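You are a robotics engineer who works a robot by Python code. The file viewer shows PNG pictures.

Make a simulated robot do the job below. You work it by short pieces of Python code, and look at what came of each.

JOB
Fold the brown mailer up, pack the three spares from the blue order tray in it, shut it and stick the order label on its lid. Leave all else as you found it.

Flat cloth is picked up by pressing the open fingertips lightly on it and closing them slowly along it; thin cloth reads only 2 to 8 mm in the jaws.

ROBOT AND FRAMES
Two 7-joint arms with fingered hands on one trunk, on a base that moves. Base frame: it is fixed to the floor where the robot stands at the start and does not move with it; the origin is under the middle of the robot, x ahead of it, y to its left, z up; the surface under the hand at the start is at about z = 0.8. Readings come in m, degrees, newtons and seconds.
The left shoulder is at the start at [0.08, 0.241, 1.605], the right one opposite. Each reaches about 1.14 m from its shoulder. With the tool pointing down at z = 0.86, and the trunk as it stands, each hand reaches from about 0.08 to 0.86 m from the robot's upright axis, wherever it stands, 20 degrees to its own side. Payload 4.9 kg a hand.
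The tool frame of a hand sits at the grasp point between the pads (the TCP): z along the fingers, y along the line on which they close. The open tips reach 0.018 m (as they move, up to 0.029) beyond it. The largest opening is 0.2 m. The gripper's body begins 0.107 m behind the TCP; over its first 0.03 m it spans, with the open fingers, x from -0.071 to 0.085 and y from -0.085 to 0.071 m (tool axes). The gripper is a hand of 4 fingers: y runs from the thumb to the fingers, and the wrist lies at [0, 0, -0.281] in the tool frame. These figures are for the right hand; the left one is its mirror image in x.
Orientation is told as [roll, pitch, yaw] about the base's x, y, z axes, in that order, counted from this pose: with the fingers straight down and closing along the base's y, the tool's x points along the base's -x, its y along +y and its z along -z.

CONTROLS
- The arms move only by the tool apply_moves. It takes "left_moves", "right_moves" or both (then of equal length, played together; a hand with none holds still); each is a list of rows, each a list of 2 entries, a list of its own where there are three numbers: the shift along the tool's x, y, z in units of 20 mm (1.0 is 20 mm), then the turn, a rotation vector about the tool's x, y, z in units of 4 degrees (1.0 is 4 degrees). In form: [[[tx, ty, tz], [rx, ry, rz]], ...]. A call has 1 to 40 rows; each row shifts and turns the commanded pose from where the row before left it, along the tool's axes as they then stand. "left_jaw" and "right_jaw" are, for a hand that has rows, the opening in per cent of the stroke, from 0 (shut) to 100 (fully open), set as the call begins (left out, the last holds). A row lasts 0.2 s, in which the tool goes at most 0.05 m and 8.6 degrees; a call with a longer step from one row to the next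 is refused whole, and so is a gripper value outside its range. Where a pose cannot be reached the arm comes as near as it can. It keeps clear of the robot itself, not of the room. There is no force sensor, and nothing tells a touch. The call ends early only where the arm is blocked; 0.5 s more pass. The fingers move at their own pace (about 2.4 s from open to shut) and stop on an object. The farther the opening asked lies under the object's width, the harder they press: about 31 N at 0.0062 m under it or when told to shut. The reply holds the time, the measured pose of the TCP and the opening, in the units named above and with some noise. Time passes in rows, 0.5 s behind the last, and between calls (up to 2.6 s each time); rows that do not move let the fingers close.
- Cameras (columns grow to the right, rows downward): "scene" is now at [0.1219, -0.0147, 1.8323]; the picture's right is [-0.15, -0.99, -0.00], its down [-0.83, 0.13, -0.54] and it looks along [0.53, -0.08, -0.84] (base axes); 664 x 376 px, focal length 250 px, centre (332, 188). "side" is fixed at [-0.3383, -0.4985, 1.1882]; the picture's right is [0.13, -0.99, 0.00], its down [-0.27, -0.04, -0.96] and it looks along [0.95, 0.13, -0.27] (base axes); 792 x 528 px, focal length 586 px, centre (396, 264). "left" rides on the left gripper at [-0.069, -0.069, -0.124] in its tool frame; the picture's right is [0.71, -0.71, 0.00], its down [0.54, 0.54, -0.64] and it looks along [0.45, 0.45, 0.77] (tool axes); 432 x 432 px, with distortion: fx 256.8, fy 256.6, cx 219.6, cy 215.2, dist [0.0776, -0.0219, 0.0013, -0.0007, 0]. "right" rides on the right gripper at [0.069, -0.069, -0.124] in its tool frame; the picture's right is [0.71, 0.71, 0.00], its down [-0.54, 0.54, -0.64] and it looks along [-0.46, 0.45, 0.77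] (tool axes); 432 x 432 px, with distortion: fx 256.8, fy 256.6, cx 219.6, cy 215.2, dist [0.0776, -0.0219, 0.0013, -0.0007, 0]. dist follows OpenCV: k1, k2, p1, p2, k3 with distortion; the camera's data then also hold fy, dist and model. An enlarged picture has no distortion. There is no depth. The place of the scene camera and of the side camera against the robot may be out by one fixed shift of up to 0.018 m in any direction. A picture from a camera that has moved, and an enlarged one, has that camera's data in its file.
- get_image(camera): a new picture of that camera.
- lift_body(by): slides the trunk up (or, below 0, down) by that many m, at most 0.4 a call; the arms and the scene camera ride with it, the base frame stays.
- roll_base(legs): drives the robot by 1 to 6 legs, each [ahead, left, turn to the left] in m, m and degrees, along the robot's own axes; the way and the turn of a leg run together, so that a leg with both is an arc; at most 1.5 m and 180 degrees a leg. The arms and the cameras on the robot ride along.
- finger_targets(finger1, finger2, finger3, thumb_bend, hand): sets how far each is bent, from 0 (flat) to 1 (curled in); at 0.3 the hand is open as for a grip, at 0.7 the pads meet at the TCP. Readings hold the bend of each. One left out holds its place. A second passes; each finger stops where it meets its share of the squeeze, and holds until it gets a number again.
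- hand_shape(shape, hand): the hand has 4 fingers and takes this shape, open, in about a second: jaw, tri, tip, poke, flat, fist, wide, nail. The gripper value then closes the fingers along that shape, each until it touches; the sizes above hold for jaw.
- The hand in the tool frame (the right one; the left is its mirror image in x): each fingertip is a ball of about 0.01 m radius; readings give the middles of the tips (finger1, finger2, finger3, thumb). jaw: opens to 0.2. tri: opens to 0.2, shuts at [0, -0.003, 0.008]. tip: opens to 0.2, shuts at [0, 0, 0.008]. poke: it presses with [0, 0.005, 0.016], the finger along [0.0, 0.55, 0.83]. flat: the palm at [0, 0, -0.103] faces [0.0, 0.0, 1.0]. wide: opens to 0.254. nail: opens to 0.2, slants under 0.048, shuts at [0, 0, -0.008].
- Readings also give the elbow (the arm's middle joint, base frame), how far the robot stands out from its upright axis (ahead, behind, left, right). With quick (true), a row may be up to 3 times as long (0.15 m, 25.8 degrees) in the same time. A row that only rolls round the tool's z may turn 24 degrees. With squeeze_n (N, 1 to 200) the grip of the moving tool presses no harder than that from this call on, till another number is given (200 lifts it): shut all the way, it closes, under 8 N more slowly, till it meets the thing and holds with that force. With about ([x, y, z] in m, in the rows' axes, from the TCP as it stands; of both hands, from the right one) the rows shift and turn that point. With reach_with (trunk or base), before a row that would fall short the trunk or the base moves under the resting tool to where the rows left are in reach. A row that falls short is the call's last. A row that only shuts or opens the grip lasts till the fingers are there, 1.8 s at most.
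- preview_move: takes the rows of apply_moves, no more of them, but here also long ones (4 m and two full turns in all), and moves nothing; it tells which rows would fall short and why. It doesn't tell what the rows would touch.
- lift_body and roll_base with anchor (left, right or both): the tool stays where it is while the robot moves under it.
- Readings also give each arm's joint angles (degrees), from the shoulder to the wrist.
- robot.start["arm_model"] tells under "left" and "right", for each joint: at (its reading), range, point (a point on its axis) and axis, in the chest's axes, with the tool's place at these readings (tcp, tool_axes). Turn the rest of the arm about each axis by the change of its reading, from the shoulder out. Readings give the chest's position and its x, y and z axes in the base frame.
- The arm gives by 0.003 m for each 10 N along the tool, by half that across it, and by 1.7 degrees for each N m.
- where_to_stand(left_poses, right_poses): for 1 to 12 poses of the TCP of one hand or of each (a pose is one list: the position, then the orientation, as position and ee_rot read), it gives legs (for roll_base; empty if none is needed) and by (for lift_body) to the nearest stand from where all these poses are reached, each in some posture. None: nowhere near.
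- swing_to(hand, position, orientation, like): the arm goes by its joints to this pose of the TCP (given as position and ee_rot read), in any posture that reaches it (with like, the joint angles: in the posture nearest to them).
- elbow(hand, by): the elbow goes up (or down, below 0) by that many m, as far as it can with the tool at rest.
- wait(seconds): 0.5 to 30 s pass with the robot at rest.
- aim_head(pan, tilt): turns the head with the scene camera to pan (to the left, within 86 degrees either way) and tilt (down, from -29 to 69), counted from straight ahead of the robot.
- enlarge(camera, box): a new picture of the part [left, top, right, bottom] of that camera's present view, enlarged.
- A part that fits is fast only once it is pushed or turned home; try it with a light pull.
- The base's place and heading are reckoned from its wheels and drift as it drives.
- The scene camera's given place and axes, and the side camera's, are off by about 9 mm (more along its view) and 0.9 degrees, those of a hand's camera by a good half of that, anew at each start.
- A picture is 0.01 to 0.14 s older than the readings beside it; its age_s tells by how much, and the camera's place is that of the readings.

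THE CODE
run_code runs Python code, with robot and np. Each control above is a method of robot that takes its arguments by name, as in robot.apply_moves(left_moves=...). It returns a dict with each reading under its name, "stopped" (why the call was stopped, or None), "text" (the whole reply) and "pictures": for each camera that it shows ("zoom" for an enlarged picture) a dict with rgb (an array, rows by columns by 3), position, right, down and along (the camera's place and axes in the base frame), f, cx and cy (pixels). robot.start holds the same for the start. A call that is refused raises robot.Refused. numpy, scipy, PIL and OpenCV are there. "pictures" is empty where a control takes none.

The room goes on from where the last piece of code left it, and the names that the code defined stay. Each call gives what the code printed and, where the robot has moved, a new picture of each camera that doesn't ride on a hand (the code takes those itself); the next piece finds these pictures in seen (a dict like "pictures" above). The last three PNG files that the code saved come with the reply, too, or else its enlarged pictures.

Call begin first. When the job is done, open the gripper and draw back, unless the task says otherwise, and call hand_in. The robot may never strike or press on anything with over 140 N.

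Request:
begin()

```text
The code runs in /workdir/runs/start0.
t: 0.0
left_position: [0.5848, 0.0615, 1.0269]
left_ee_rot: [0.0, 0.1, 0.0]
left_width: 0.1996
left_shape: jaw
left_bend: [0.3, 0.3, 0.3, 0.3]
left_fingertips: [[-0.1102, -0.0003, 0.0086], [-0.0001, 0.1099, 0.0083], [0.1099, 0.0005, 0.0074], [0.0, -0.1103, 0.008]]
left_joint angles: [-18.6, 12.6, -1.3, 101.6, 0.2, -114.1, 109.9]
left_elbow: [0.213, 0.1972, 1.1772]
right_position: [0.5799, -0.398, 1.0312]
right_ee_rot: [0.0, 0.1, 0.0]
right_width: 0.1997
right_shape: jaw
right_bend: [0.3, 0.3, 0.3, 0.3]
right_fingertips: [[0.1085, 0.0001, 0.0083], [-0.0003, 0.1093, 0.0084], [-0.1095, 0.0, 0.0083], [-0.0005, -0.1102, 0.0067]]
right_joint angles: [8.9, 11.7, 9.9, 104.0, -2.2, -115.3, -109.6]
right_elbow: [0.2049, -0.2676, 1.1777]
trunk travel left (down, up): [-0.622, 0.218]
robot x, y, heading: [-0.0015, 0.0024, -0.0]
stands out: [0.705, 0.3, 0.338, 0.52]
chest position: [0.0055, -0.0021, 1.6038]
chest axes: [[1.0, 0.0, -0.0035], [0.0, 1.0, 0.0009], [0.0035, -0.0009, 1.0]]
head pan, tilt: [-8.6, 57.2]
at 0 s; pictures: scene, side
```

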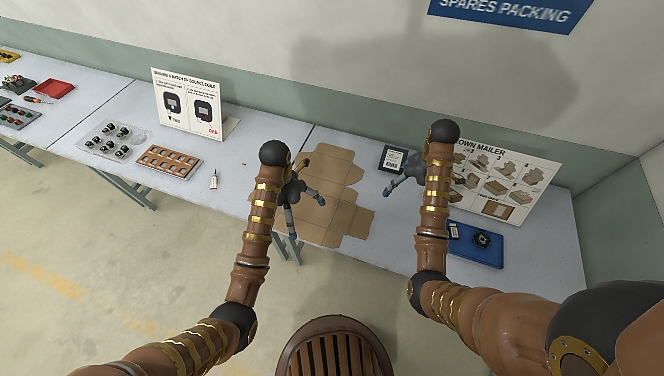

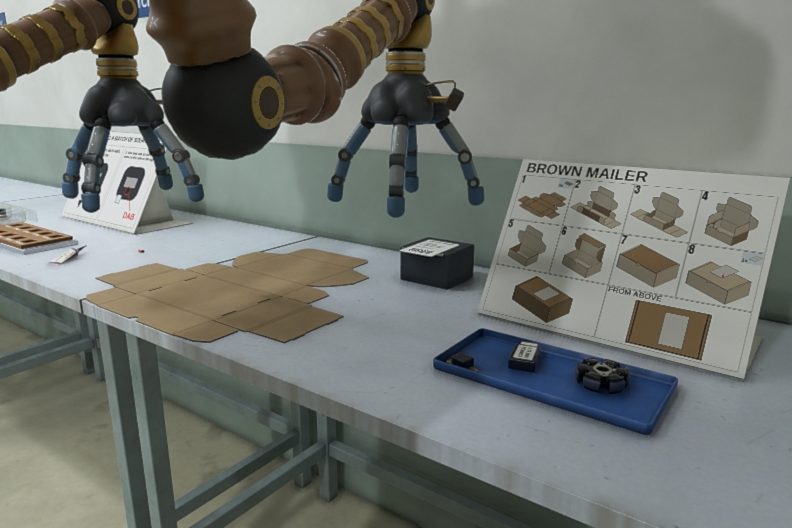

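```python
from PIL import Image
import json
print(robot.start.keys())
print(robot.start['arm_model'])
def save(p,name):
    Image.fromarray(np.asarray(p['rgb']).astype('uint8')).save(name)
r=robot.enlarge(camera='side',box=[480,150,792,380]); save(r['pictures']['zoom'],'a.png'); print(r['pictures']['zoom']['rgb'].shape)
r=robot.enlarge(camera='side',box=[70,220,390,370]); save(r['pictures']['zoom'],'b.png')
r=robot.enlarge(camera='side',box=[390,220,690,450]); save(r['pictures']['zoom'],'c.png')
print(r['text'])
```

```text
dict_keys(['stopped', 'text', 't', 'left_position', 'left_ee_rot', 'left_width', 'left_shape', 'left_bend', 'left_fingertips', 'left_joint angles', 'left_elbow', 'right_position', 'right_ee_rot', 'right_width', 'right_shape', 'right_bend', 'right_fingertips', 'right_joint angles', 'right_elbow', 'trunk travel left (down, up)', 'robot x, y, heading', 'stands out', 'chest position', 'chest axes', 'head pan, tilt', 'pictures', 'arm_model'])
{'left': {'at': [-18.6, 12.55, -1.27, 101.65, 0.25, -114.06, 109.94], 'range': [[-107.0, 107.0], [-66.0, 124.0], [-147.0, 147.0], [2.0, 147.0], [-164.0, 164.0], [-115.0, 115.0], [-172.0, 172.0]], 'point': [[0.074, 0.2426, 0.1105], [0.0744, 0.2425, 0.0002], [0.1025, 0.233, -0.1307], [0.206, 0.1973, -0.4268], [0.3352, 0.1506, -0.4099], [0.5755, 0.0633, -0.2939], [0.5759, 0.0632, -0.3639]], 'axis': [[-0.0035, 0.0009, 1.0], [-0.319, -0.9478, -0.0002], [-0.2094, 0.0703, 0.9753], [-0.3394, -0.9406, -0.0051], [-0.8559, 0.311, -0.4133], [-0.341, -0.9401, -0.0012], [-0.0061, 0.0009, 1.0]], 'slides': [False, False, False, False, False, False, False], 'tcp': [0.5772, 0.063, -0.5746], 'tool_axes': [[-1.0, 0.0, -0.0061], [0.0, 1.0, -0.0009], [0.0061, -0.0009, -1.0]]}, 'right': {'at': [8.94, 11.69, 9.94, 103.97, -2.17, -115.34, -109.61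], 'range': [[-107.0, 107.0], [-66.0, 124.0], [-147.0, 147.0], [2.0, 147.0], [-164.0, 164.0], [-115.0, 115.0], [-172.0, 172.0]], 'point': [[0.074, -0.2393, 0.1109], [0.0744, -0.2394, 0.0006], [0.1017, -0.2438, -0.1306], [0.2037, -0.2672, -0.4286], [0.3333, -0.3117, -0.4086], [0.5715, -0.3968, -0.287], [0.5719, -0.3968, -0.357]], 'axis': [[0.0035, -0.0009, -1.0], [-0.1554, -0.9878, 0.0004], [0.2035, -0.0324, -0.9785], [-0.32, -0.9468, -0.0352], [0.8488, -0.303, 0.4333], [-0.3357, -0.942, -0.0011], [0.0059, -0.0009, -1.0]], 'slides': [False, False, False, False, False, False, False], 'tcp': [0.5732, -0.397, -0.5677], 'tool_axes': [[-1.0, 0.0002, -0.0059], [0.0002, 1.0, -0.0009], [0.0059, -0.0009, -1.0]]}}
(528, 792, 3)
2.30 times; it has an f, cx and cy of its own
at 0 s; pictures: a.png, b.png, c.png
```

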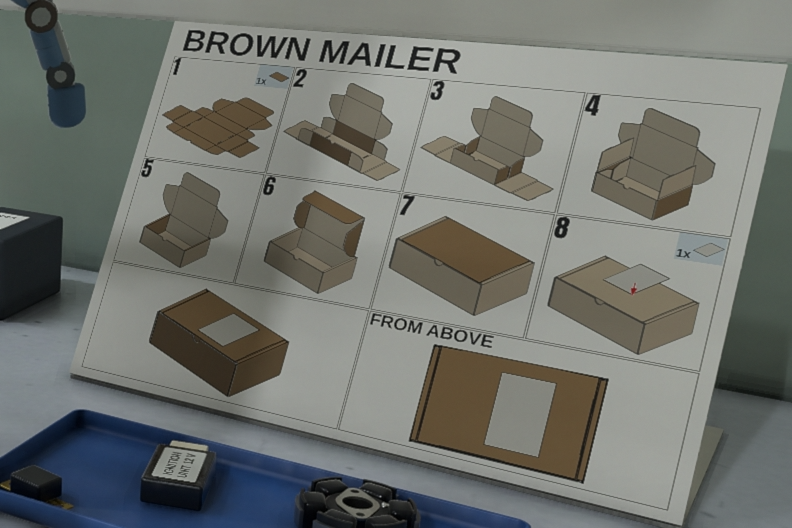

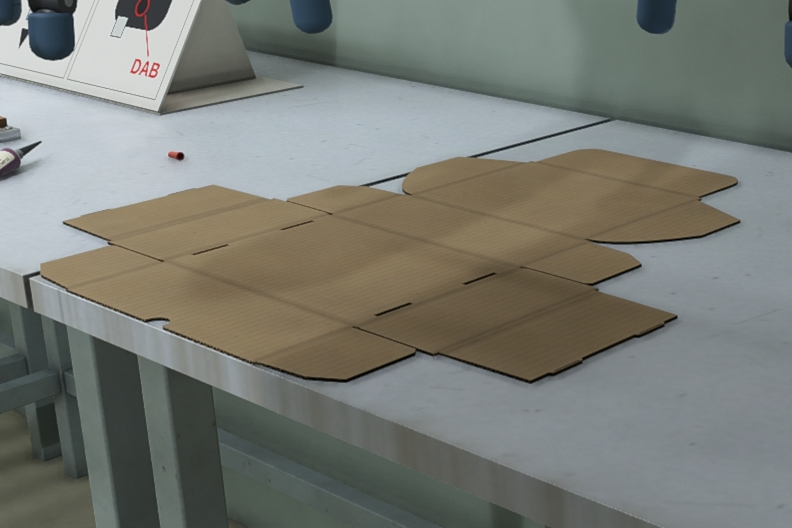

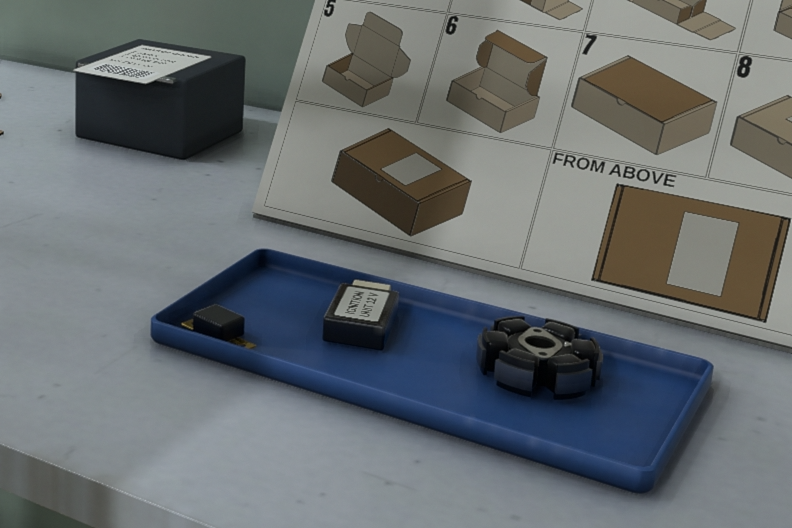

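```python
r=robot.enlarge(camera='side',box=[510,170,650,263]); save(r['pictures']['zoom'],'a.png')
r=robot.enlarge(camera='side',box=[625,175,785,282]); save(r['pictures']['zoom'],'b.png')
r=robot.enlarge(camera='side',box=[490,215,640,315]); save(r['pictures']['zoom'],'c.png')
```

```text
at 0 s; pictures: a.png, b.png, c.png
```

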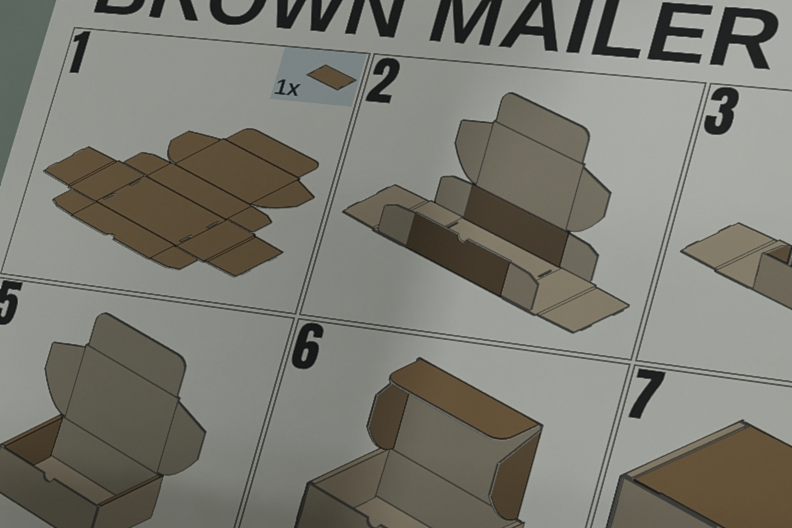

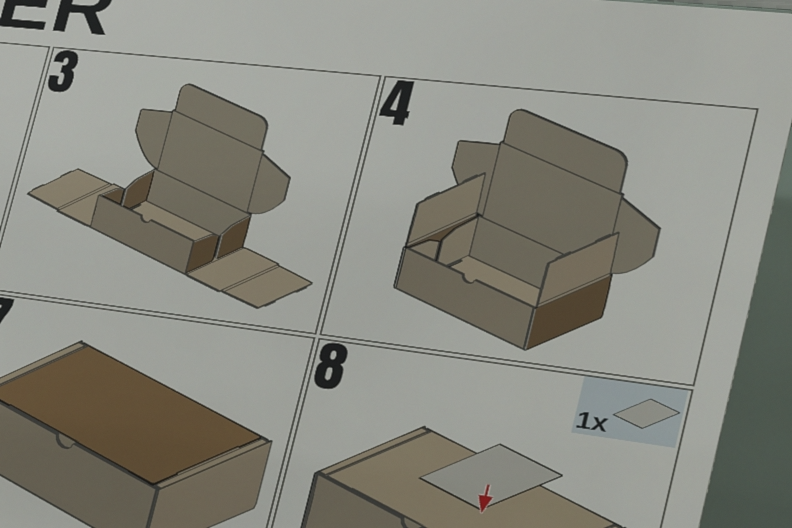

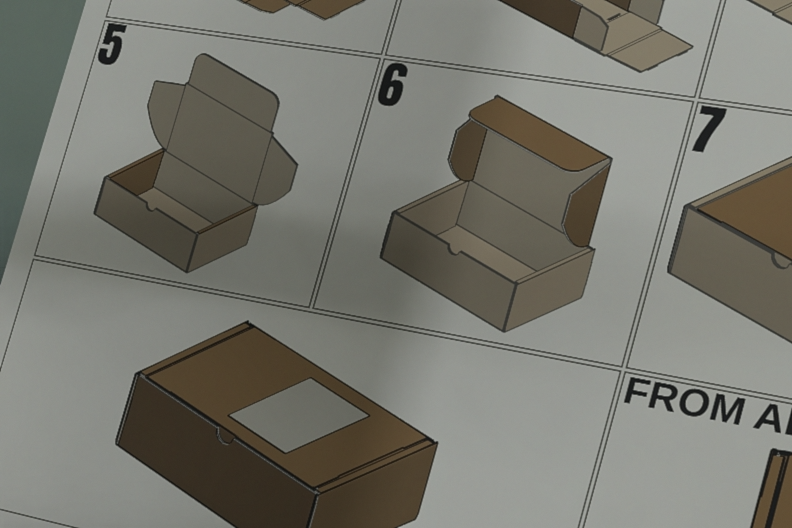

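```python
r=robot.enlarge(camera='side',box=[600,235,780,365]); save(r['pictures']['zoom'],'a.png')
for c,n in (('left','b.png'),('right','c.png')):
    r=robot.get_image(camera=c); p=r['pictures'][c]; save(p,n); print({k:v for k,v in p.items() if k!='rgb'})
print({k:v for k,v in robot.start['pictures']['scene'].items() if k!='rgb'})
print({k:v for k,v in robot.start['pictures']['side'].items() if k!='rgb'})
```

```text
{'position': array([ 0.6536, -0.0087,  1.1482]), 'right': array([-0.7072, -0.707 , -0.0014]), 'down': array([-0.5418,  0.5407,  0.6435]), 'along': array([-0.4542,  0.4559, -0.7654]), 'f': 256.8, 'cx': 219.6, 'cy': 215.2, 'fy': 256.6, 'dist': array([ 0.0776, -0.0219,  0.0013, -0.0007,  0.    ]), 'model': 'radial', 'age_s': 0.029}
{'position': array([ 0.5119, -0.4684,  1.1557]), 'right': array([-0.7072,  0.707 ,  0.0012]), 'down': array([0.5415, 0.5407, 0.6439]), 'along': array([ 0.4546,  0.4559, -0.7652]), 'f': 256.8, 'cx': 219.6, 'cy': 215.2, 'fy': 256.6, 'dist': array([ 0.0776, -0.0219,  0.0013, -0.0007,  0.    ]), 'model': 'radial', 'age_s': 0.042}
{'position': array([ 0.1219, -0.0147,  1.8323]), 'right': array([-1.500e-01, -9.887e-01, -4.000e-04]), 'down': array([-0.8327,  0.1266, -0.539 ]), 'along': array([ 0.533 , -0.0805, -0.8423]), 'f': 249.8, 'cx': 332.0, 'cy': 188.0, 'age_s': 0.03}
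{'position': array([-0.3383, -0.4985,  1.1882]), 'right': array([ 0.1319, -0.9913,  0.    ]), 'down': array([-0.2698, -0.0359, -0.9623]), 'along': array([ 0.9538,  0.1269, -0.2722]), 'f': 586.1, 'cx': 396.0, 'cy': 264.0, 'age_s': 0.073}
at 0 s; pictures: a.png, b.png, c.png
```

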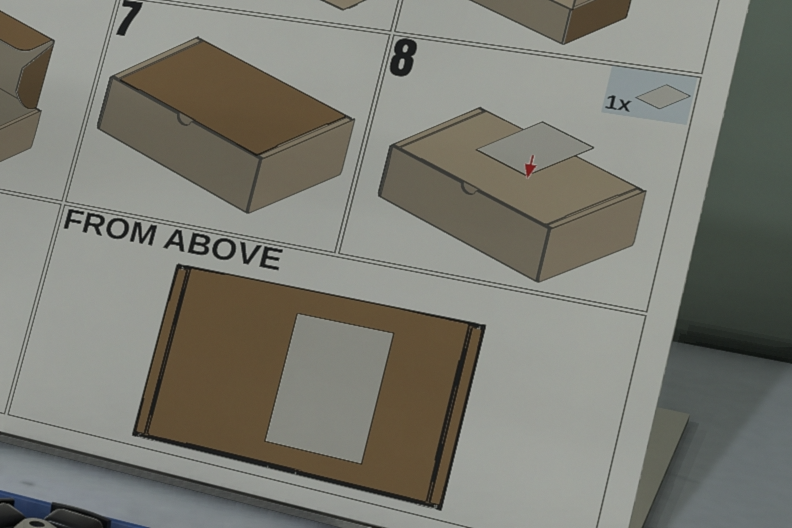

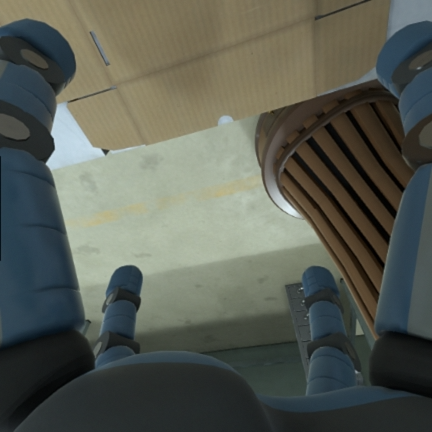

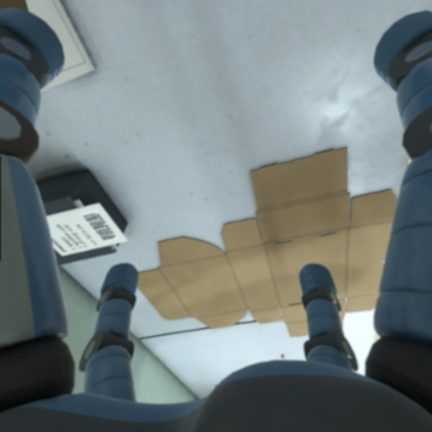

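```python
import cv2
from scipy.spatial.transform import Rotation as Rot, Slerp
np.set_printoptions(precision=4,suppress=True,linewidth=160)
R0=np.diag([-1.,1,-1])
def e2R(e): return Rot.from_euler('xyz',e,degrees=True).as_matrix()@R0
def R2e(R): return Rot.from_matrix(R@R0.T).as_euler('xyz',degrees=True)
ST={'r':robot.start}
def upd(r):
    if 'left_position' in r: ST['r']=r
    return r
def pose(h):
    r=ST['r']; return np.array(r[h+'_position'],float), e2R(r[h+'_ee_rot'])
def ray(p,uv):
    uv=np.array(uv,float)
    if 'dist' in p and p.get('dist') is not None and np.any(np.array(p['dist'])!=0):
        K=np.array([[p['f'],0,p['cx']],[0,p.get('fy',p['f']),p['cy']],[0,0,1]])
        x,y=cv2.undistortPoints(uv.reshape(1,1,2),K,np.array(p['dist'],float)).ravel()
    else:
        x=(uv[0]-p['cx'])/p['f']; y=(uv[1]-p['cy'])/p.get('fy',p['f'])
    d=np.array(p['along'])+x*np.array(p['right'])+y*np.array(p['down'])
    return np.array(p['position'],float), d/np.linalg.norm(d)
def onz(p,uv,z=0.8):
    o,d=ray(p,uv); return o+d*(z-o[2])/d[2]
def proj(p,X):
    X=np.atleast_2d(np.array(X,float))-np.array(p['position'])
    c=np.stack([X@np.array(p['right']),X@np.array(p['down']),X@np.array(p['along'])],1)
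    x=c[:,0]/c[:,2]; y=c[:,1]/c[:,2]
    if 'dist' in p and p.get('dist') is not None:
        k1,k2,p1,p2,k3=p['dist']; r2=x*x+y*y; g=1+k1*r2+k2*r2**2+k3*r2**3
        x,y=x*g+2*p1*x*y+p2*(r2+2*x*x), y*g+p1*(r2+2*y*y)+2*p2*x*y
    return np.stack([p['cx']+p['f']*x,p['cy']+p.get('fy',p['f'])*y],1)
def tri(obs):
    A=np.zeros((3,3));b=np.zeros(3)
    for p,uv in obs:
        o,d=ray(p,uv); M=np.eye(3)-np.outer(d,d); A+=M;b+=M@o
    X=np.linalg.solve(A,b)
    return X,[float(np.linalg.norm(np.cross(X-ray(p,uv)[0],ray(p,uv)[1]))) for p,uv in obs]
def img(c):
    r=robot.get_image(camera=c); return r['pictures'][c]
def zoom(c,box):
    return robot.enlarge(camera=c,box=[int(round(b)) for b in box])['pictures']['zoom']
def show(r,keys=('position','ee_rot','width')):
    print('t',r.get('t'),'stopped',r.get('stopped'))
    for h in ('left','right'):
        print(' ',h,[r.get(h+'_'+k) for k in keys])
def rows_between(p0,Ra,p1,Rb,n):
    out=[]; rv=Rot.from_matrix(Ra.T@Rb).as_rotvec()
    for i in range(n):
        Ri=Ra@Rot.from_rotvec(rv*i/n).as_matrix()
        out.append([list(map(float,Ri.T@(p1-p0)/n/0.02)),list(map(float,np.degrees(rv)/n/4))])
    return out
pS=robot.start['pictures']['side']
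for uv in [(83,298),(343,317),(287,343),(368,261),(368,278),(323,249)]:
    print(uv,onz(pS,uv))
pl,Rl=pose('left'); pr,Rr=pose('right')
r=upd(robot.apply_moves(left_moves=rows_between(pl,Rl,pl+[-0.05,0.32,0.1],Rl,10),right_moves=rows_between(pr,Rr,pr+[-0.1,-0.15,0.1],Rr,10)))
print(r['text'])
```

```text
(83, 298) [0.6886 0.2757 0.8   ]
(343, 317) [ 0.6532 -0.268   0.8   ]
(287, 343) [ 0.5241 -0.2025  0.8   ]
(368, 261) [ 1.0399 -0.2451  0.8   ]
(368, 278) [ 0.8993 -0.2705  0.8   ]
(323, 249) [ 1.1424 -0.1045  0.8   ]
t: 7.3
left_position: [0.532, 0.3795, 1.1247]
left_ee_rot: [-0.1, 0.1, -0.1]
left_width: 0.1996
left_shape: jaw
left_bend: [0.3, 0.3, 0.3, 0.3]
left_fingertips: [[-0.1102, -0.0003, 0.0086], [-0.0001, 0.1099, 0.0083], [0.1099, 0.0005, 0.0074], [0.0, -0.1103, 0.008]]
left_joint angles: [-46.0, 57.2, 97.2, 119.0, -57.6, -99.8, 17.7]
left_elbow: [0.3684, 0.0015, 1.3593]
right_position: [0.4813, -0.5511, 1.1319]
right_ee_rot: [-0.1, 0.1, 0.0]
right_width: 0.1997
right_shape: jaw
right_bend: [0.3, 0.3, 0.3, 0.3]
right_fingertips: [[0.1085, 0.0001, 0.0083], [-0.0003, 0.1093, 0.0084], [-0.1095, 0.0, 0.0083], [-0.0005, -0.1102, 0.0067]]
right_joint angles: [-20.1, 39.0, 78.6, 114.4, -43.1, -115.7, -167.5]
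right_elbow: [0.363, -0.1802, 1.2619]
left joints allow a turn about the tool's z of: [200.0, -170.0]
right joints allow a turn about the tool's z of: [360.0, 0.0]
trunk travel left (down, up): [-0.622, 0.218]
robot x, y, heading: [-0.0015, 0.0024, -0.0]
stands out: [0.653, 0.3, 0.501, 0.672]
chest position: [0.0065, -0.0003, 1.6053]
chest axes: [[1.0, 0.0, -0.0043], [0.0, 1.0, 0.0007], [0.0043, -0.0007, 1.0]]
head pan, tilt: [-8.6, 57.2]
at 7 s; pictures: scene, side
```

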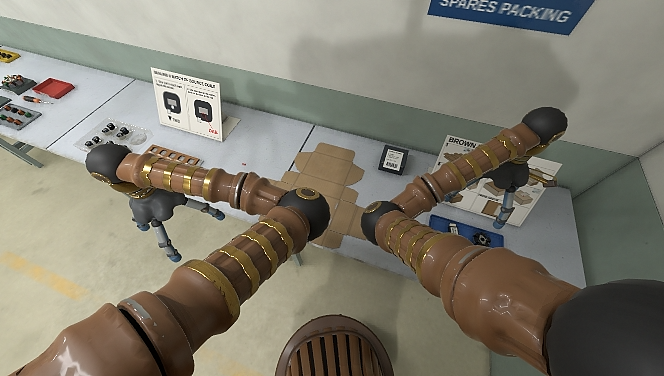

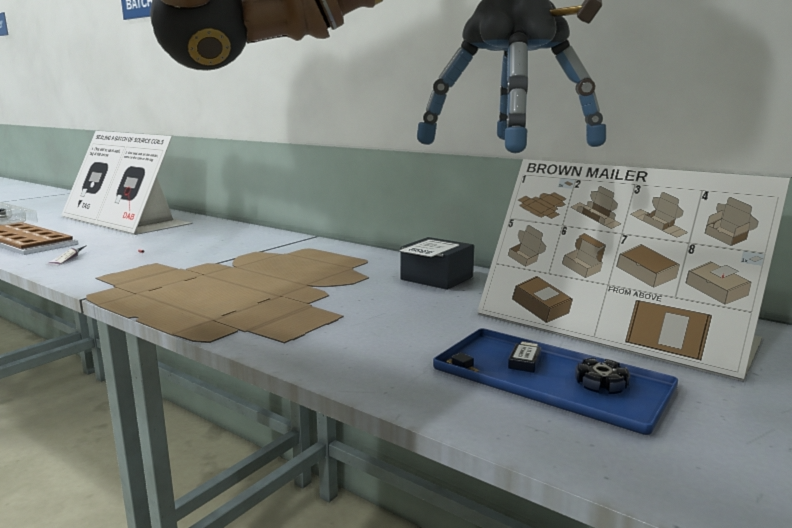

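```python
AM=robot.start['arm_model']
def chest():
    r=ST['r']; return np.array(r['chest position'],float), np.array(r['chest axes'],float).T
def fk(h,q,ch=None):
    m=AM[h]; c,C=ch if ch is not None else chest()
    T=np.eye(4); pts=[]
    for i in range(7):
        p=np.array(m['point'][i]); a=np.array(m['axis'][i]); a=a/np.linalg.norm(a)
        pts.append(T[:3,:3]@p+T[:3,3])
        Rr=Rot.from_rotvec(a*np.radians(q[i]-m['at'][i])).as_matrix()
        Ti=np.eye(4); Ti[:3,:3]=Rr; Ti[:3,3]=p-Rr@p; T=T@Ti
    tcp=T[:3,:3]@np.array(m['tcp'])+T[:3,3]; Rt=T[:3,:3]@np.array(m['tool_axes']).T
    return c+C@tcp, C@Rt, [c+C@p for p in pts]
for h in ('left','right'):
    p,R,pts=fk(h,ST['r'][h+'_joint angles']); print(p,R2e(R),pts[3],ST['r'][h+'_position'],ST['r'][h+'_elbow'])
r=upd(robot.lift_body(by=0.12)); show(r)
try:
    r=upd(robot.swing_to(hand='left',position=[0.45,0.45,1.12],orientation=[0,0,0],like=[25,12,0,100,0,-110,150])); print(r['text'])
except robot.Refused as e: print(e)
try:
    r=upd(robot.swing_to(hand='right',position=[0.42,-0.5,1.12],orientation=[0,0,0],like=[35,12,0,100,0,-110,-130])); print(r['text'])
except robot.Refused as e: print(e)
```

```text
[0.5284 0.3823 1.1262] [-0.0692 -0.1504 -0.0522] [0.3693 0.0022 1.3586] [0.532, 0.3795, 1.1247] [0.3684, 0.0015, 1.3593]
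[ 0.476  -0.5489  1.1342] [-0.0289 -0.0739 -0.0166] [ 0.3648 -0.179   1.2628] [0.4813, -0.5511, 1.1319] [0.363, -0.1802, 1.2619]
t 9.3 stopped None
  left [[0.5338, 0.3791, 1.2428], [0.1, 0.1, -0.1], 0.1996]
  right [[0.4812, -0.5514, 1.2512], [-0.1, 0.2, 0.0], 0.1997]
t: 16.0
left_position: [0.4508, 0.4494, 1.1191]
left_ee_rot: [-0.1, 0.0, 0.0]
left_width: 0.1996
left_shape: jaw
left_bend: [0.3, 0.3, 0.3, 0.3]
left_fingertips: [[-0.1102, -0.0003, 0.0086], [-0.0001, 0.1099, 0.0083], [0.1099, 0.0005, 0.0074], [0.0, -0.1103, 0.008]]
left_joint angles: [-65.7, -25.8, 76.0, 115.3, 26.2, -106.7, 89.3]
left_elbow: [0.0386, 0.4257, 1.3159]
right_position: [0.4795, -0.5504, 1.2524]
right_ee_rot: [-0.1, 0.2, 0.1]
right_width: 0.1997
right_shape: jaw
right_bend: [0.3, 0.3, 0.3, 0.3]
right_fingertips: [[0.1085, 0.0001, 0.0083], [-0.0003, 0.1093, 0.0084], [-0.1095, 0.0, 0.0083], [-0.0005, -0.1102, 0.0067]]
right_joint angles: [-20.2, 39.5, 78.9, 114.2, -43.7, -115.3, -167.7]
right_elbow: [0.3694, -0.1806, 1.3859]
trunk travel left (down, up): [-0.742, 0.098]
robot x, y, heading: [-0.0015, 0.0024, -0.0]
stands out: [0.6, 0.3, 0.571, 0.671]
chest position: [0.0058, 0.0011, 1.7246]
chest axes: [[1.0, 0.0, -0.003], [0.0, 1.0, -0.0005], [0.003, 0.0005, 1.0]]
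head pan, tilt: [-8.6, 57.2]
t: 21.2
left_position: [0.4498, 0.4491, 1.1212]
left_ee_rot: [-0.1, 0.0, 0.0]
left_width: 0.1996
left_shape: jaw
left_bend: [0.3, 0.3, 0.3, 0.3]
left_fingertips: [[-0.1102, -0.0003, 0.0086], [-0.0001, 0.1099, 0.0083], [0.1099, 0.0005, 0.0074], [0.0, -0.1103, 0.008]]
left_joint angles: [-66.0, -25.7, 76.2, 115.2, 26.2, -106.7, 89.3]
left_elbow: [0.0427, 0.4257, 1.3175]
right_position: [0.4204, -0.5009, 1.1198]
right_ee_rot: [-0.1, 0.0, -0.4]
right_width: 0.1997
right_shape: jaw
right_bend: [0.3, 0.3, 0.3, 0.3]
right_fingertips: [[0.1085, 0.0001, 0.0083], [-0.0003, 0.1093, 0.0084], [-0.1095, 0.0, 0.0083], [-0.0005, -0.1102, 0.0067]]
right_joint angles: [19.1, -1.6, 18.0, 114.7, 0.5, -112.9, -126.6]
right_elbow: [0.1, -0.2627, 1.2772]
trunk travel left (down, up): [-0.742, 0.098]
robot x, y, heading: [-0.0015, 0.0024, -0.0]
stands out: [0.571, 0.3, 0.57, 0.621]
chest position: [0.005, 0.0011, 1.7247]
chest axes: [[1.0, 0.0, -0.0021], [0.0, 1.0, -0.0004], [0.0021, 0.0004, 1.0]]
head pan, tilt: [-8.6, 57.2]
at 21 s; pictures: scene, side
```

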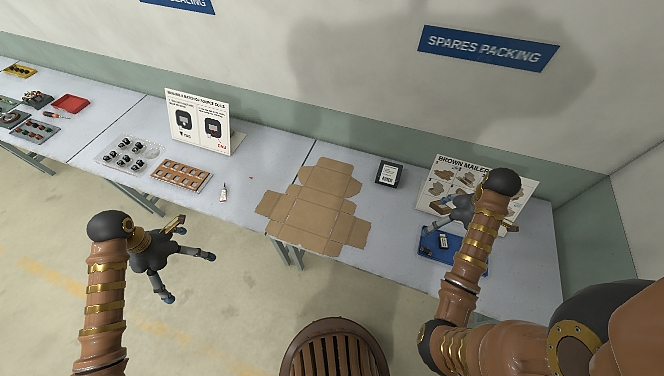

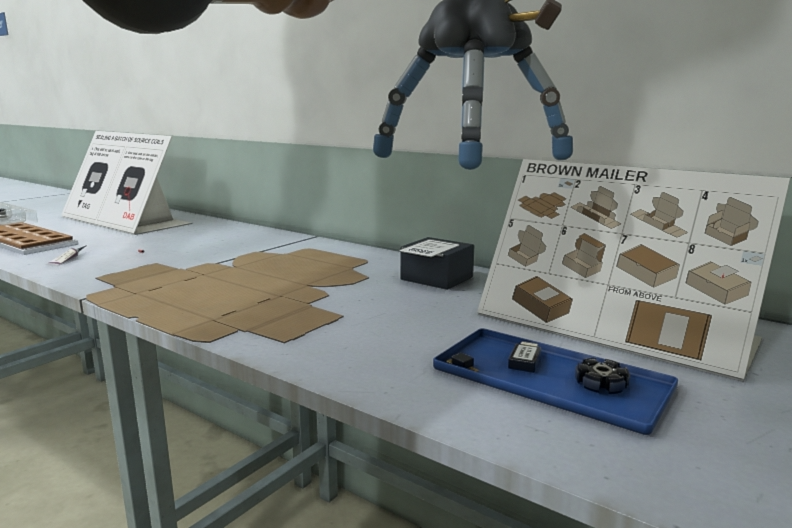

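```python
def rect(p,x0,x1,y0,y1,z=0.8,s=0.001,F=None,grid=0.05):
    # image up = +x, left = +y of frame F (origin, R)
    xs=np.arange(x1,x0,-s); ys=np.arange(y1,y0,-s)
    X,Y=np.meshgrid(xs,ys,indexing='ij')
    P=np.stack([X.ravel(),Y.ravel(),np.full(X.size,z)],1)
    if F is not None: P=P@F[1].T+F[0]
    uv=proj(p,P).reshape(X.shape+(2,)).astype('float32')
    im=cv2.remap(np.asarray(p['rgb']).astype('uint8'),uv[...,0]-0.0,uv[...,1]-0.0,cv2.INTER_CUBIC)
    if grid:
        for gx in np.arange(np.ceil(x0/grid)*grid,x1,grid):
            v=int(round((x1-gx)/s)); cv2.line(im,(0,v),(8,v),(255,255,0),1); cv2.putText(im,'%.2f'%gx,(10,v+4),0,0.35,(255,255,0),1)
            for gy in np.arange(np.ceil(y0/grid)*grid,y1,grid):
                u=int(round((y1-gy)/s)); cv2.circle(im,(u,v),1,(255,0,0),-1)
        for gy in np.arange(np.ceil(y0/grid)*grid,y1,grid):
            u=int(round((y1-gy)/s)); cv2.line(im,(u,0),(u,8),(255,255,0),1); cv2.putText(im,'%.2f'%gy,(u-14,20),0,0.35,(255,255,0),1)
    return im
def sv(im,name): Image.fromarray(im).save(name)
z1=zoom('scene',[225,148,405,268]); save(z1,'a.png'); print({k:v for k,v in z1.items() if k!='rgb'},z1['rgb'].shape)
sv(rect(z1,0.4,1.15,-0.4,0.35),'b.png')
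z2=zoom('side',[70,200,390,400]); sv(rect(z2,0.4,1.15,-0.4,0.35),'c.png')
```

```text
{'position': array([ 0.1196, -0.0123,  1.9529]), 'right': array([-0.15  , -0.9887,  0.0007]), 'down': array([-0.832 ,  0.1259, -0.5403]), 'along': array([ 0.5341, -0.0816, -0.8415]), 'f': 782.7, 'cx': 385.3, 'cy': 125.3, 'age_s': 0.042} (376, 664, 3)
at 21 s; pictures: a.png, b.png, c.png
```

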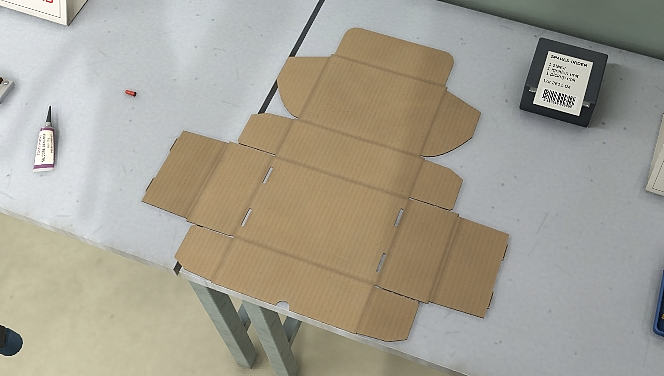

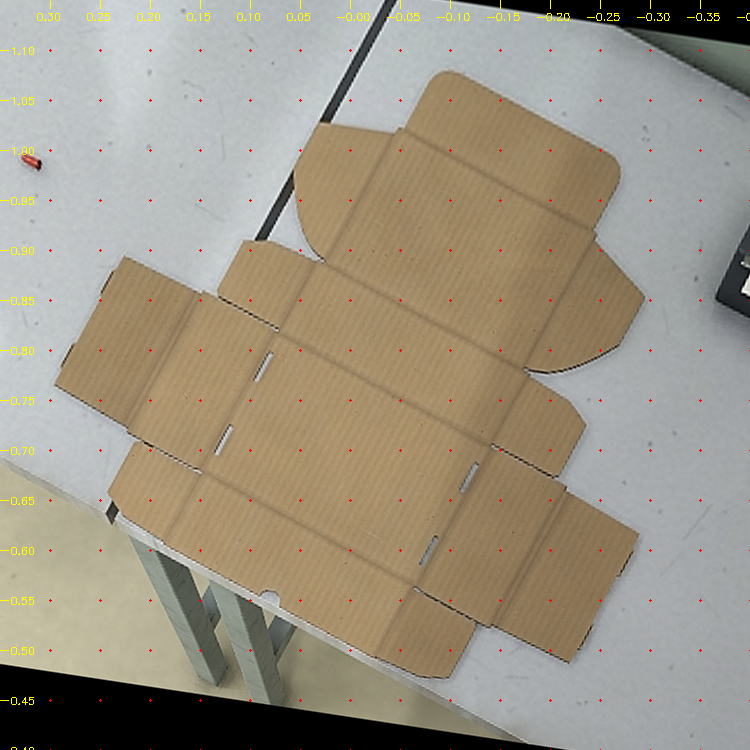

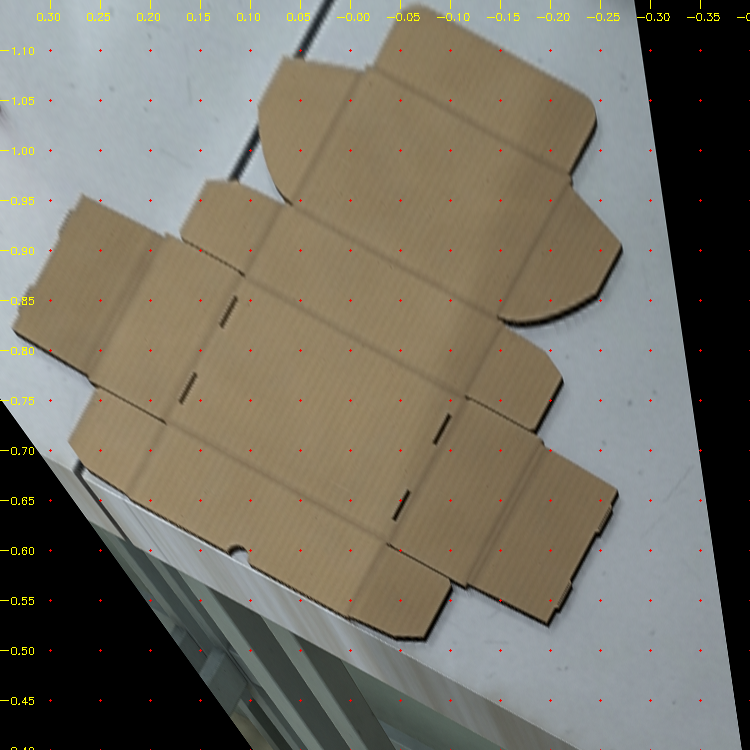

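```python
import time
r=upd(robot.hand_shape(shape='nail',hand='right')); print(r['right_bend'],r['right_fingertips'],r['right_width'])
save(zoom('side',[340,0,620,186]),'a.png')
Z=[[0,0,0],[0,0,0]]
for j in (50,24,15,8):
    r=upd(robot.apply_moves(right_moves=[Z],right_jaw=j)); print(j,r['t'],r['right_bend'],r['right_fingertips'],r['right_width'])
save(zoom('side',[390,70,570,190]),'b.png')
save(img('right'),'c.png')
```

```text
[0.0, 0.3, 0.0, 0.3] [[0.1457, -0.0001, -0.0127], [-0.0003, 0.1093, 0.0084], [-0.1457, 0.0002, -0.013], [-0.0005, -0.1102, 0.0067]] 0.1997
50 24.5 [0.0, 0.5, 0.0, 0.5] [[0.1457, -0.0001, -0.0127], [0.0001, 0.0591, 0.0074], [-0.1457, 0.0002, -0.013], [0.0003, -0.0606, 0.008]] 0.0988
24 26.2 [0.0, 0.65, 0.0, 0.55] [[0.1462, -0.0001, -0.0141], [0.0002, 0.0339, -0.0082], [-0.1445, -0.0008, -0.0125], [-0.0003, -0.0348, -0.0069]] 0.048
15 27.4 [0.0, 0.72, 0.0, 0.59] [[0.1432, 0.0002, -0.012], [0.0, 0.0207, -0.0099], [-0.145, 0.0001, -0.0117], [0.0008, -0.0233, -0.0084]] 0.0295
8 28.5 [0.07, 0.78, 0.05, 0.98] [[0.1385, 0.0006, -0.0078], [-0.0001, 0.0053, -0.016], [-0.1381, -0.0001, -0.0059], [-0.0008, -0.0111, -0.0135]] 0.0137
at 29 s; pictures: scene, side, a.png, b.png, c.png
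```

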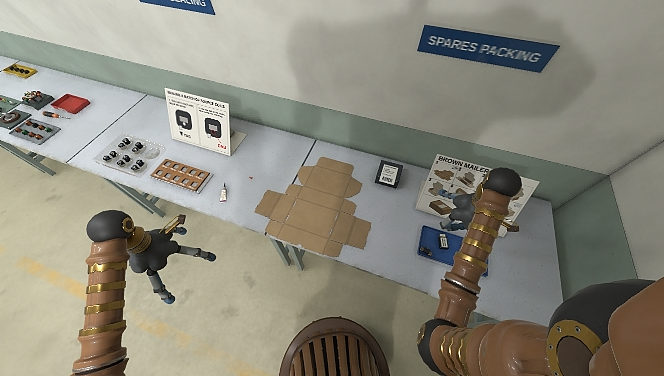

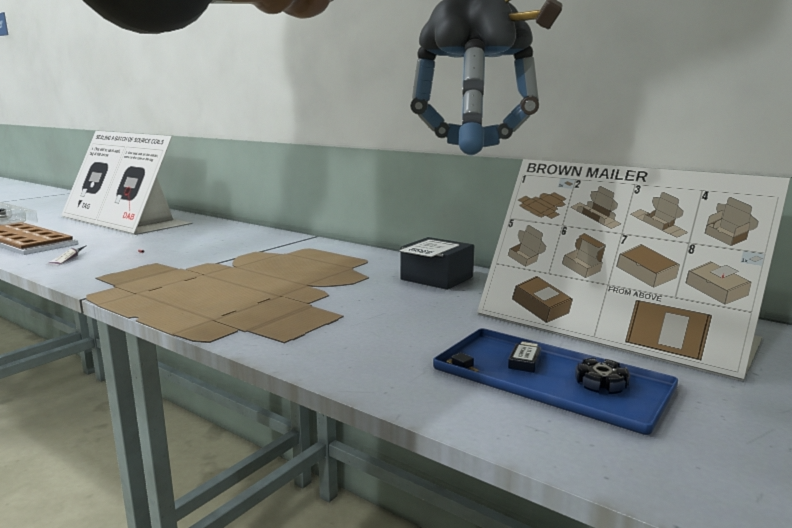

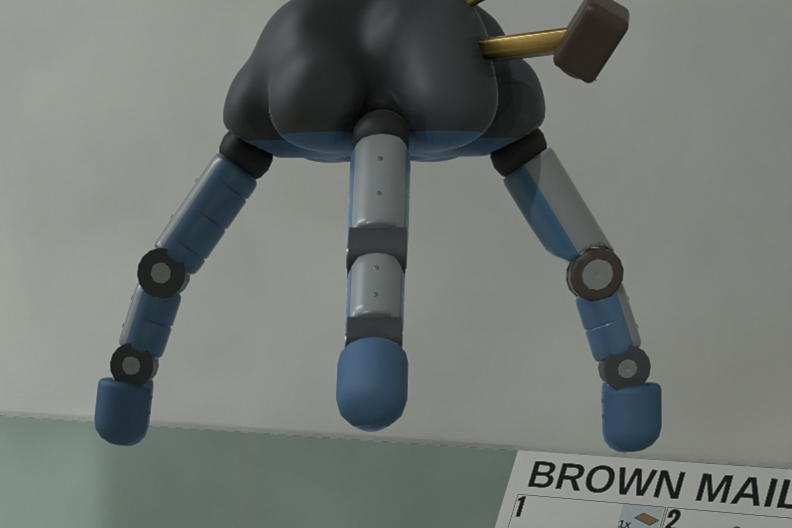

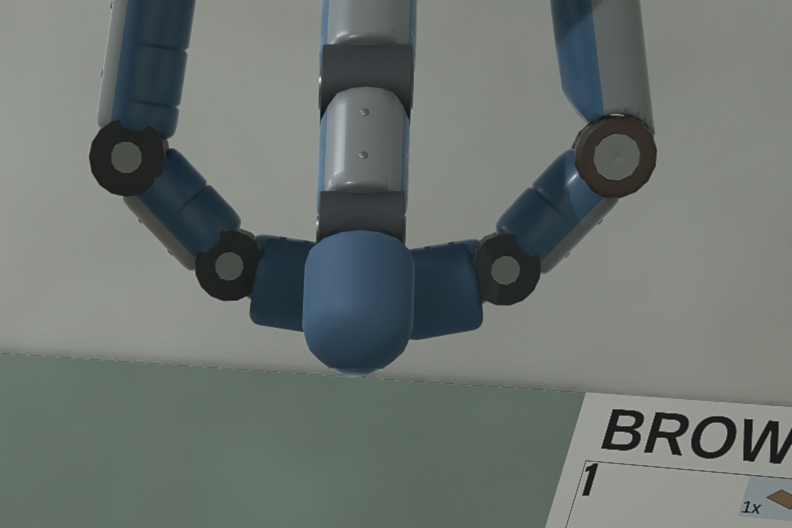

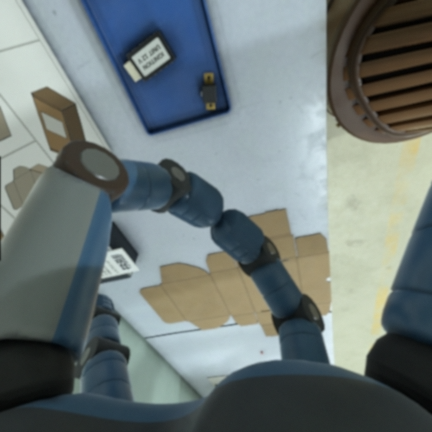

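```python
def tile(ims,cols,w=None):
    ims=[np.asarray(i['rgb'] if isinstance(i,dict) else i).astype('uint8') for i in ims]
    if w: ims=[cv2.resize(i,(w,int(i.shape[0]*w/i.shape[1])),interpolation=cv2.INTER_AREA if w<i.shape[1] else cv2.INTER_CUBIC) for i in ims]
    H=max(i.shape[0] for i in ims); W=max(i.shape[1] for i in ims)
    rows=(len(ims)+cols-1)//cols
    o=np.zeros((rows*H,cols*W,3),'uint8')
    for k,i in enumerate(ims): o[(k//cols)*H:(k//cols)*H+i.shape[0],(k%cols)*W:(k%cols)*W+i.shape[1]]=i
    return o
ims=[]
r=upd(robot.apply_moves(right_moves=[Z]*4,right_jaw=23)); print(r['right_bend'],r['right_fingertips'],r['right_width'])
save(zoom('side',[410,85,530,165]),'a.png')
for sh in ('poke','flat','fist','wide','tip','tri'):
    r=upd(robot.hand_shape(shape=sh,hand='right')); print(sh,r['right_bend'],r['right_fingertips'],r['right_width'])
    ims.append(zoom('side',[340,0,620,186]))
sv(tile(ims,2,600),'b.png')
```

```text
[0.0, 0.66, 0.0, 0.56] [[0.144, 0.0001, -0.0108], [-0.0003, 0.0318, -0.0073], [-0.1444, -0.0004, -0.0121], [0.0, -0.0336, -0.0076]] 0.0474
poke [0.75, 0.75, 0.76, 0.83] [[0.0313, -0.0005, -0.0346], [-0.0003, 0.0316, -0.0335], [-0.033, 0.0, -0.0382], [-0.0009, 0.0049, 0.0048]] 0.0001
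flat [0.57, 0.57, 0.57, 0.8] [[0.032, 0.0056, 0.0181], [-0.0015, 0.0347, 0.0191], [-0.035, 0.0038, 0.0188], [-0.0002, 0.0261, -0.0097]] 0.1952
fist [0.94, 0.81, 0.9, 1.0] [[-0.0157, 0.0084, -0.0474], [0.0004, -0.0087, -0.0158], [0.0172, -0.0068, -0.036], [0.0002, 0.0168, -0.0631]] 0.0
wide [0.28, 0.25, 0.25, 0.11] [[0.1131, 0.0027, 0.0059], [0.0013, 0.1172, 0.0034], [-0.118, -0.002, 0.0038], [0.0002, -0.128, -0.0066]] 0.2296
tip [0.0, 0.29, 0.0, 0.3] [[0.1451, 0.0005, -0.0128], [0.0, 0.1115, 0.0073], [-0.1464, -0.0002, -0.0135], [0.0004, -0.1087, 0.0087]] 0.1991
tri [0.29, 0.3, 0.3, 0.3] [[0.1108, 0.0003, 0.0084], [-0.0006, 0.1099, 0.0084], [-0.1096, 0.0001, 0.0069], [0.0007, -0.1102, 0.0077]] 0.1997
at 36 s; pictures: scene, side, a.png, b.png
```

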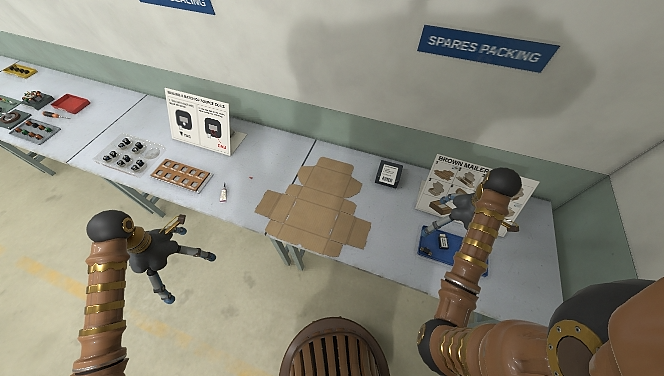

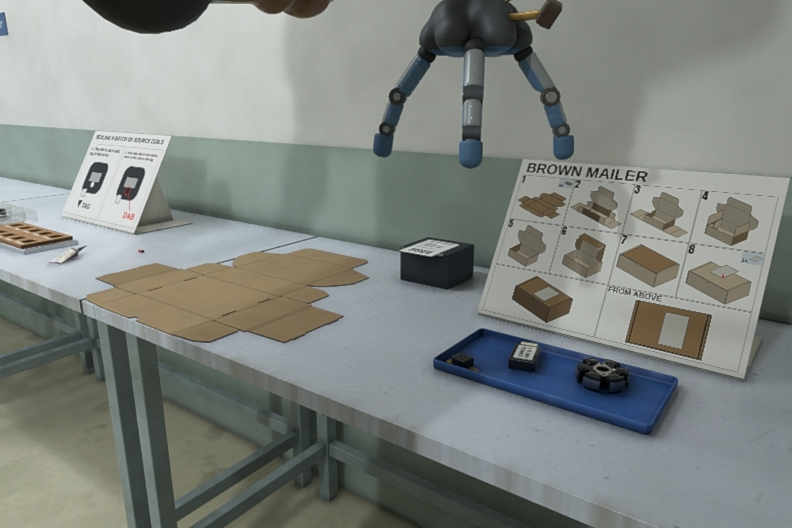

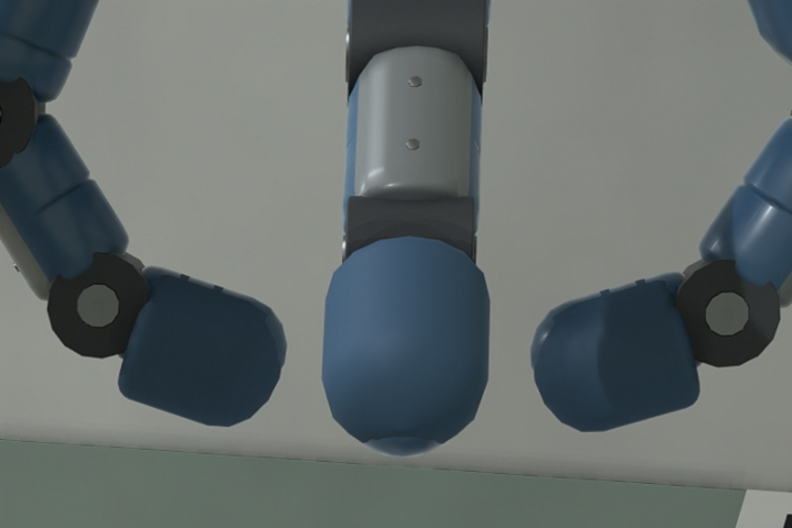

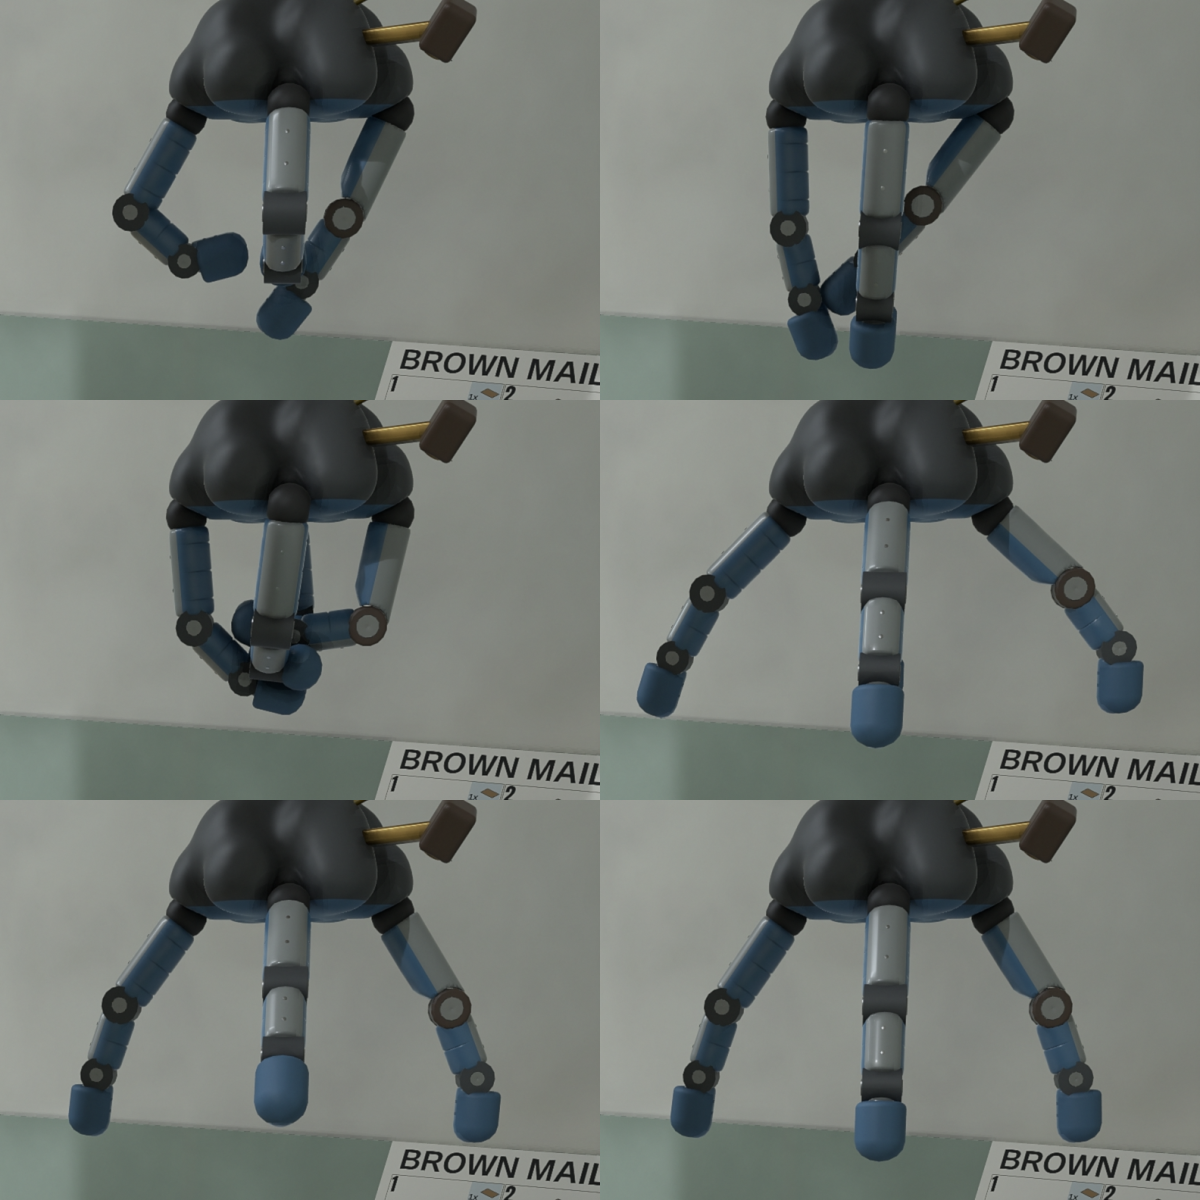

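```python
r=upd(robot.hand_shape(shape='jaw',hand='right'))
r=upd(robot.roll_base(legs=[[0,0,-28],[0.051,0.325,0]])); print(r['text'])
r=upd(robot.aim_head(pan=0,tilt=62)); 
```

```text
t: 41.0
left_position: [0.8126, 0.4329, 1.1212]
left_ee_rot: [0.1, 0.0, -29.2]
left_width: 0.1996
left_shape: jaw
left_bend: [0.3, 0.3, 0.3, 0.3]
left_fingertips: [[-0.1102, -0.0003, 0.0086], [-0.0001, 0.1099, 0.0083], [0.1099, 0.0005, 0.0074], [0.0, -0.1103, 0.008]]
left_joint angles: [-66.0, -25.7, 76.2, 115.2, 26.2, -106.8, 89.3]
left_elbow: [0.4477, 0.6142, 1.317]
right_position: [0.3259, -0.3851, 1.1183]
right_ee_rot: [-0.1, -0.1, -29.3]
right_width: 0.1996
right_shape: jaw
right_bend: [0.3, 0.3, 0.3, 0.3]
right_fingertips: [[0.1096, 0.0003, 0.008], [-0.0006, 0.1099, 0.0084], [-0.1102, 0.0007, 0.0081], [0.0007, -0.1102, 0.0077]]
right_joint angles: [19.2, -1.6, 18.1, 114.7, 0.5, -112.9, -126.7]
right_elbow: [0.1602, -0.0201, 1.2775]
trunk travel left (down, up): [-0.743, 0.097]
robot x, y, heading: [0.2017, 0.2647, -28.8]
stands out: [0.571, 0.3, 0.568, 0.624]
chest position: [0.2047, 0.2563, 1.7245]
chest axes: [[0.8744, -0.4852, -0.002], [0.4852, 0.8744, 0.0013], [0.0012, -0.0021, 1.0]]
head pan, tilt: [-8.6, 57.2]
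at 42 s; pictures: scene, side
```

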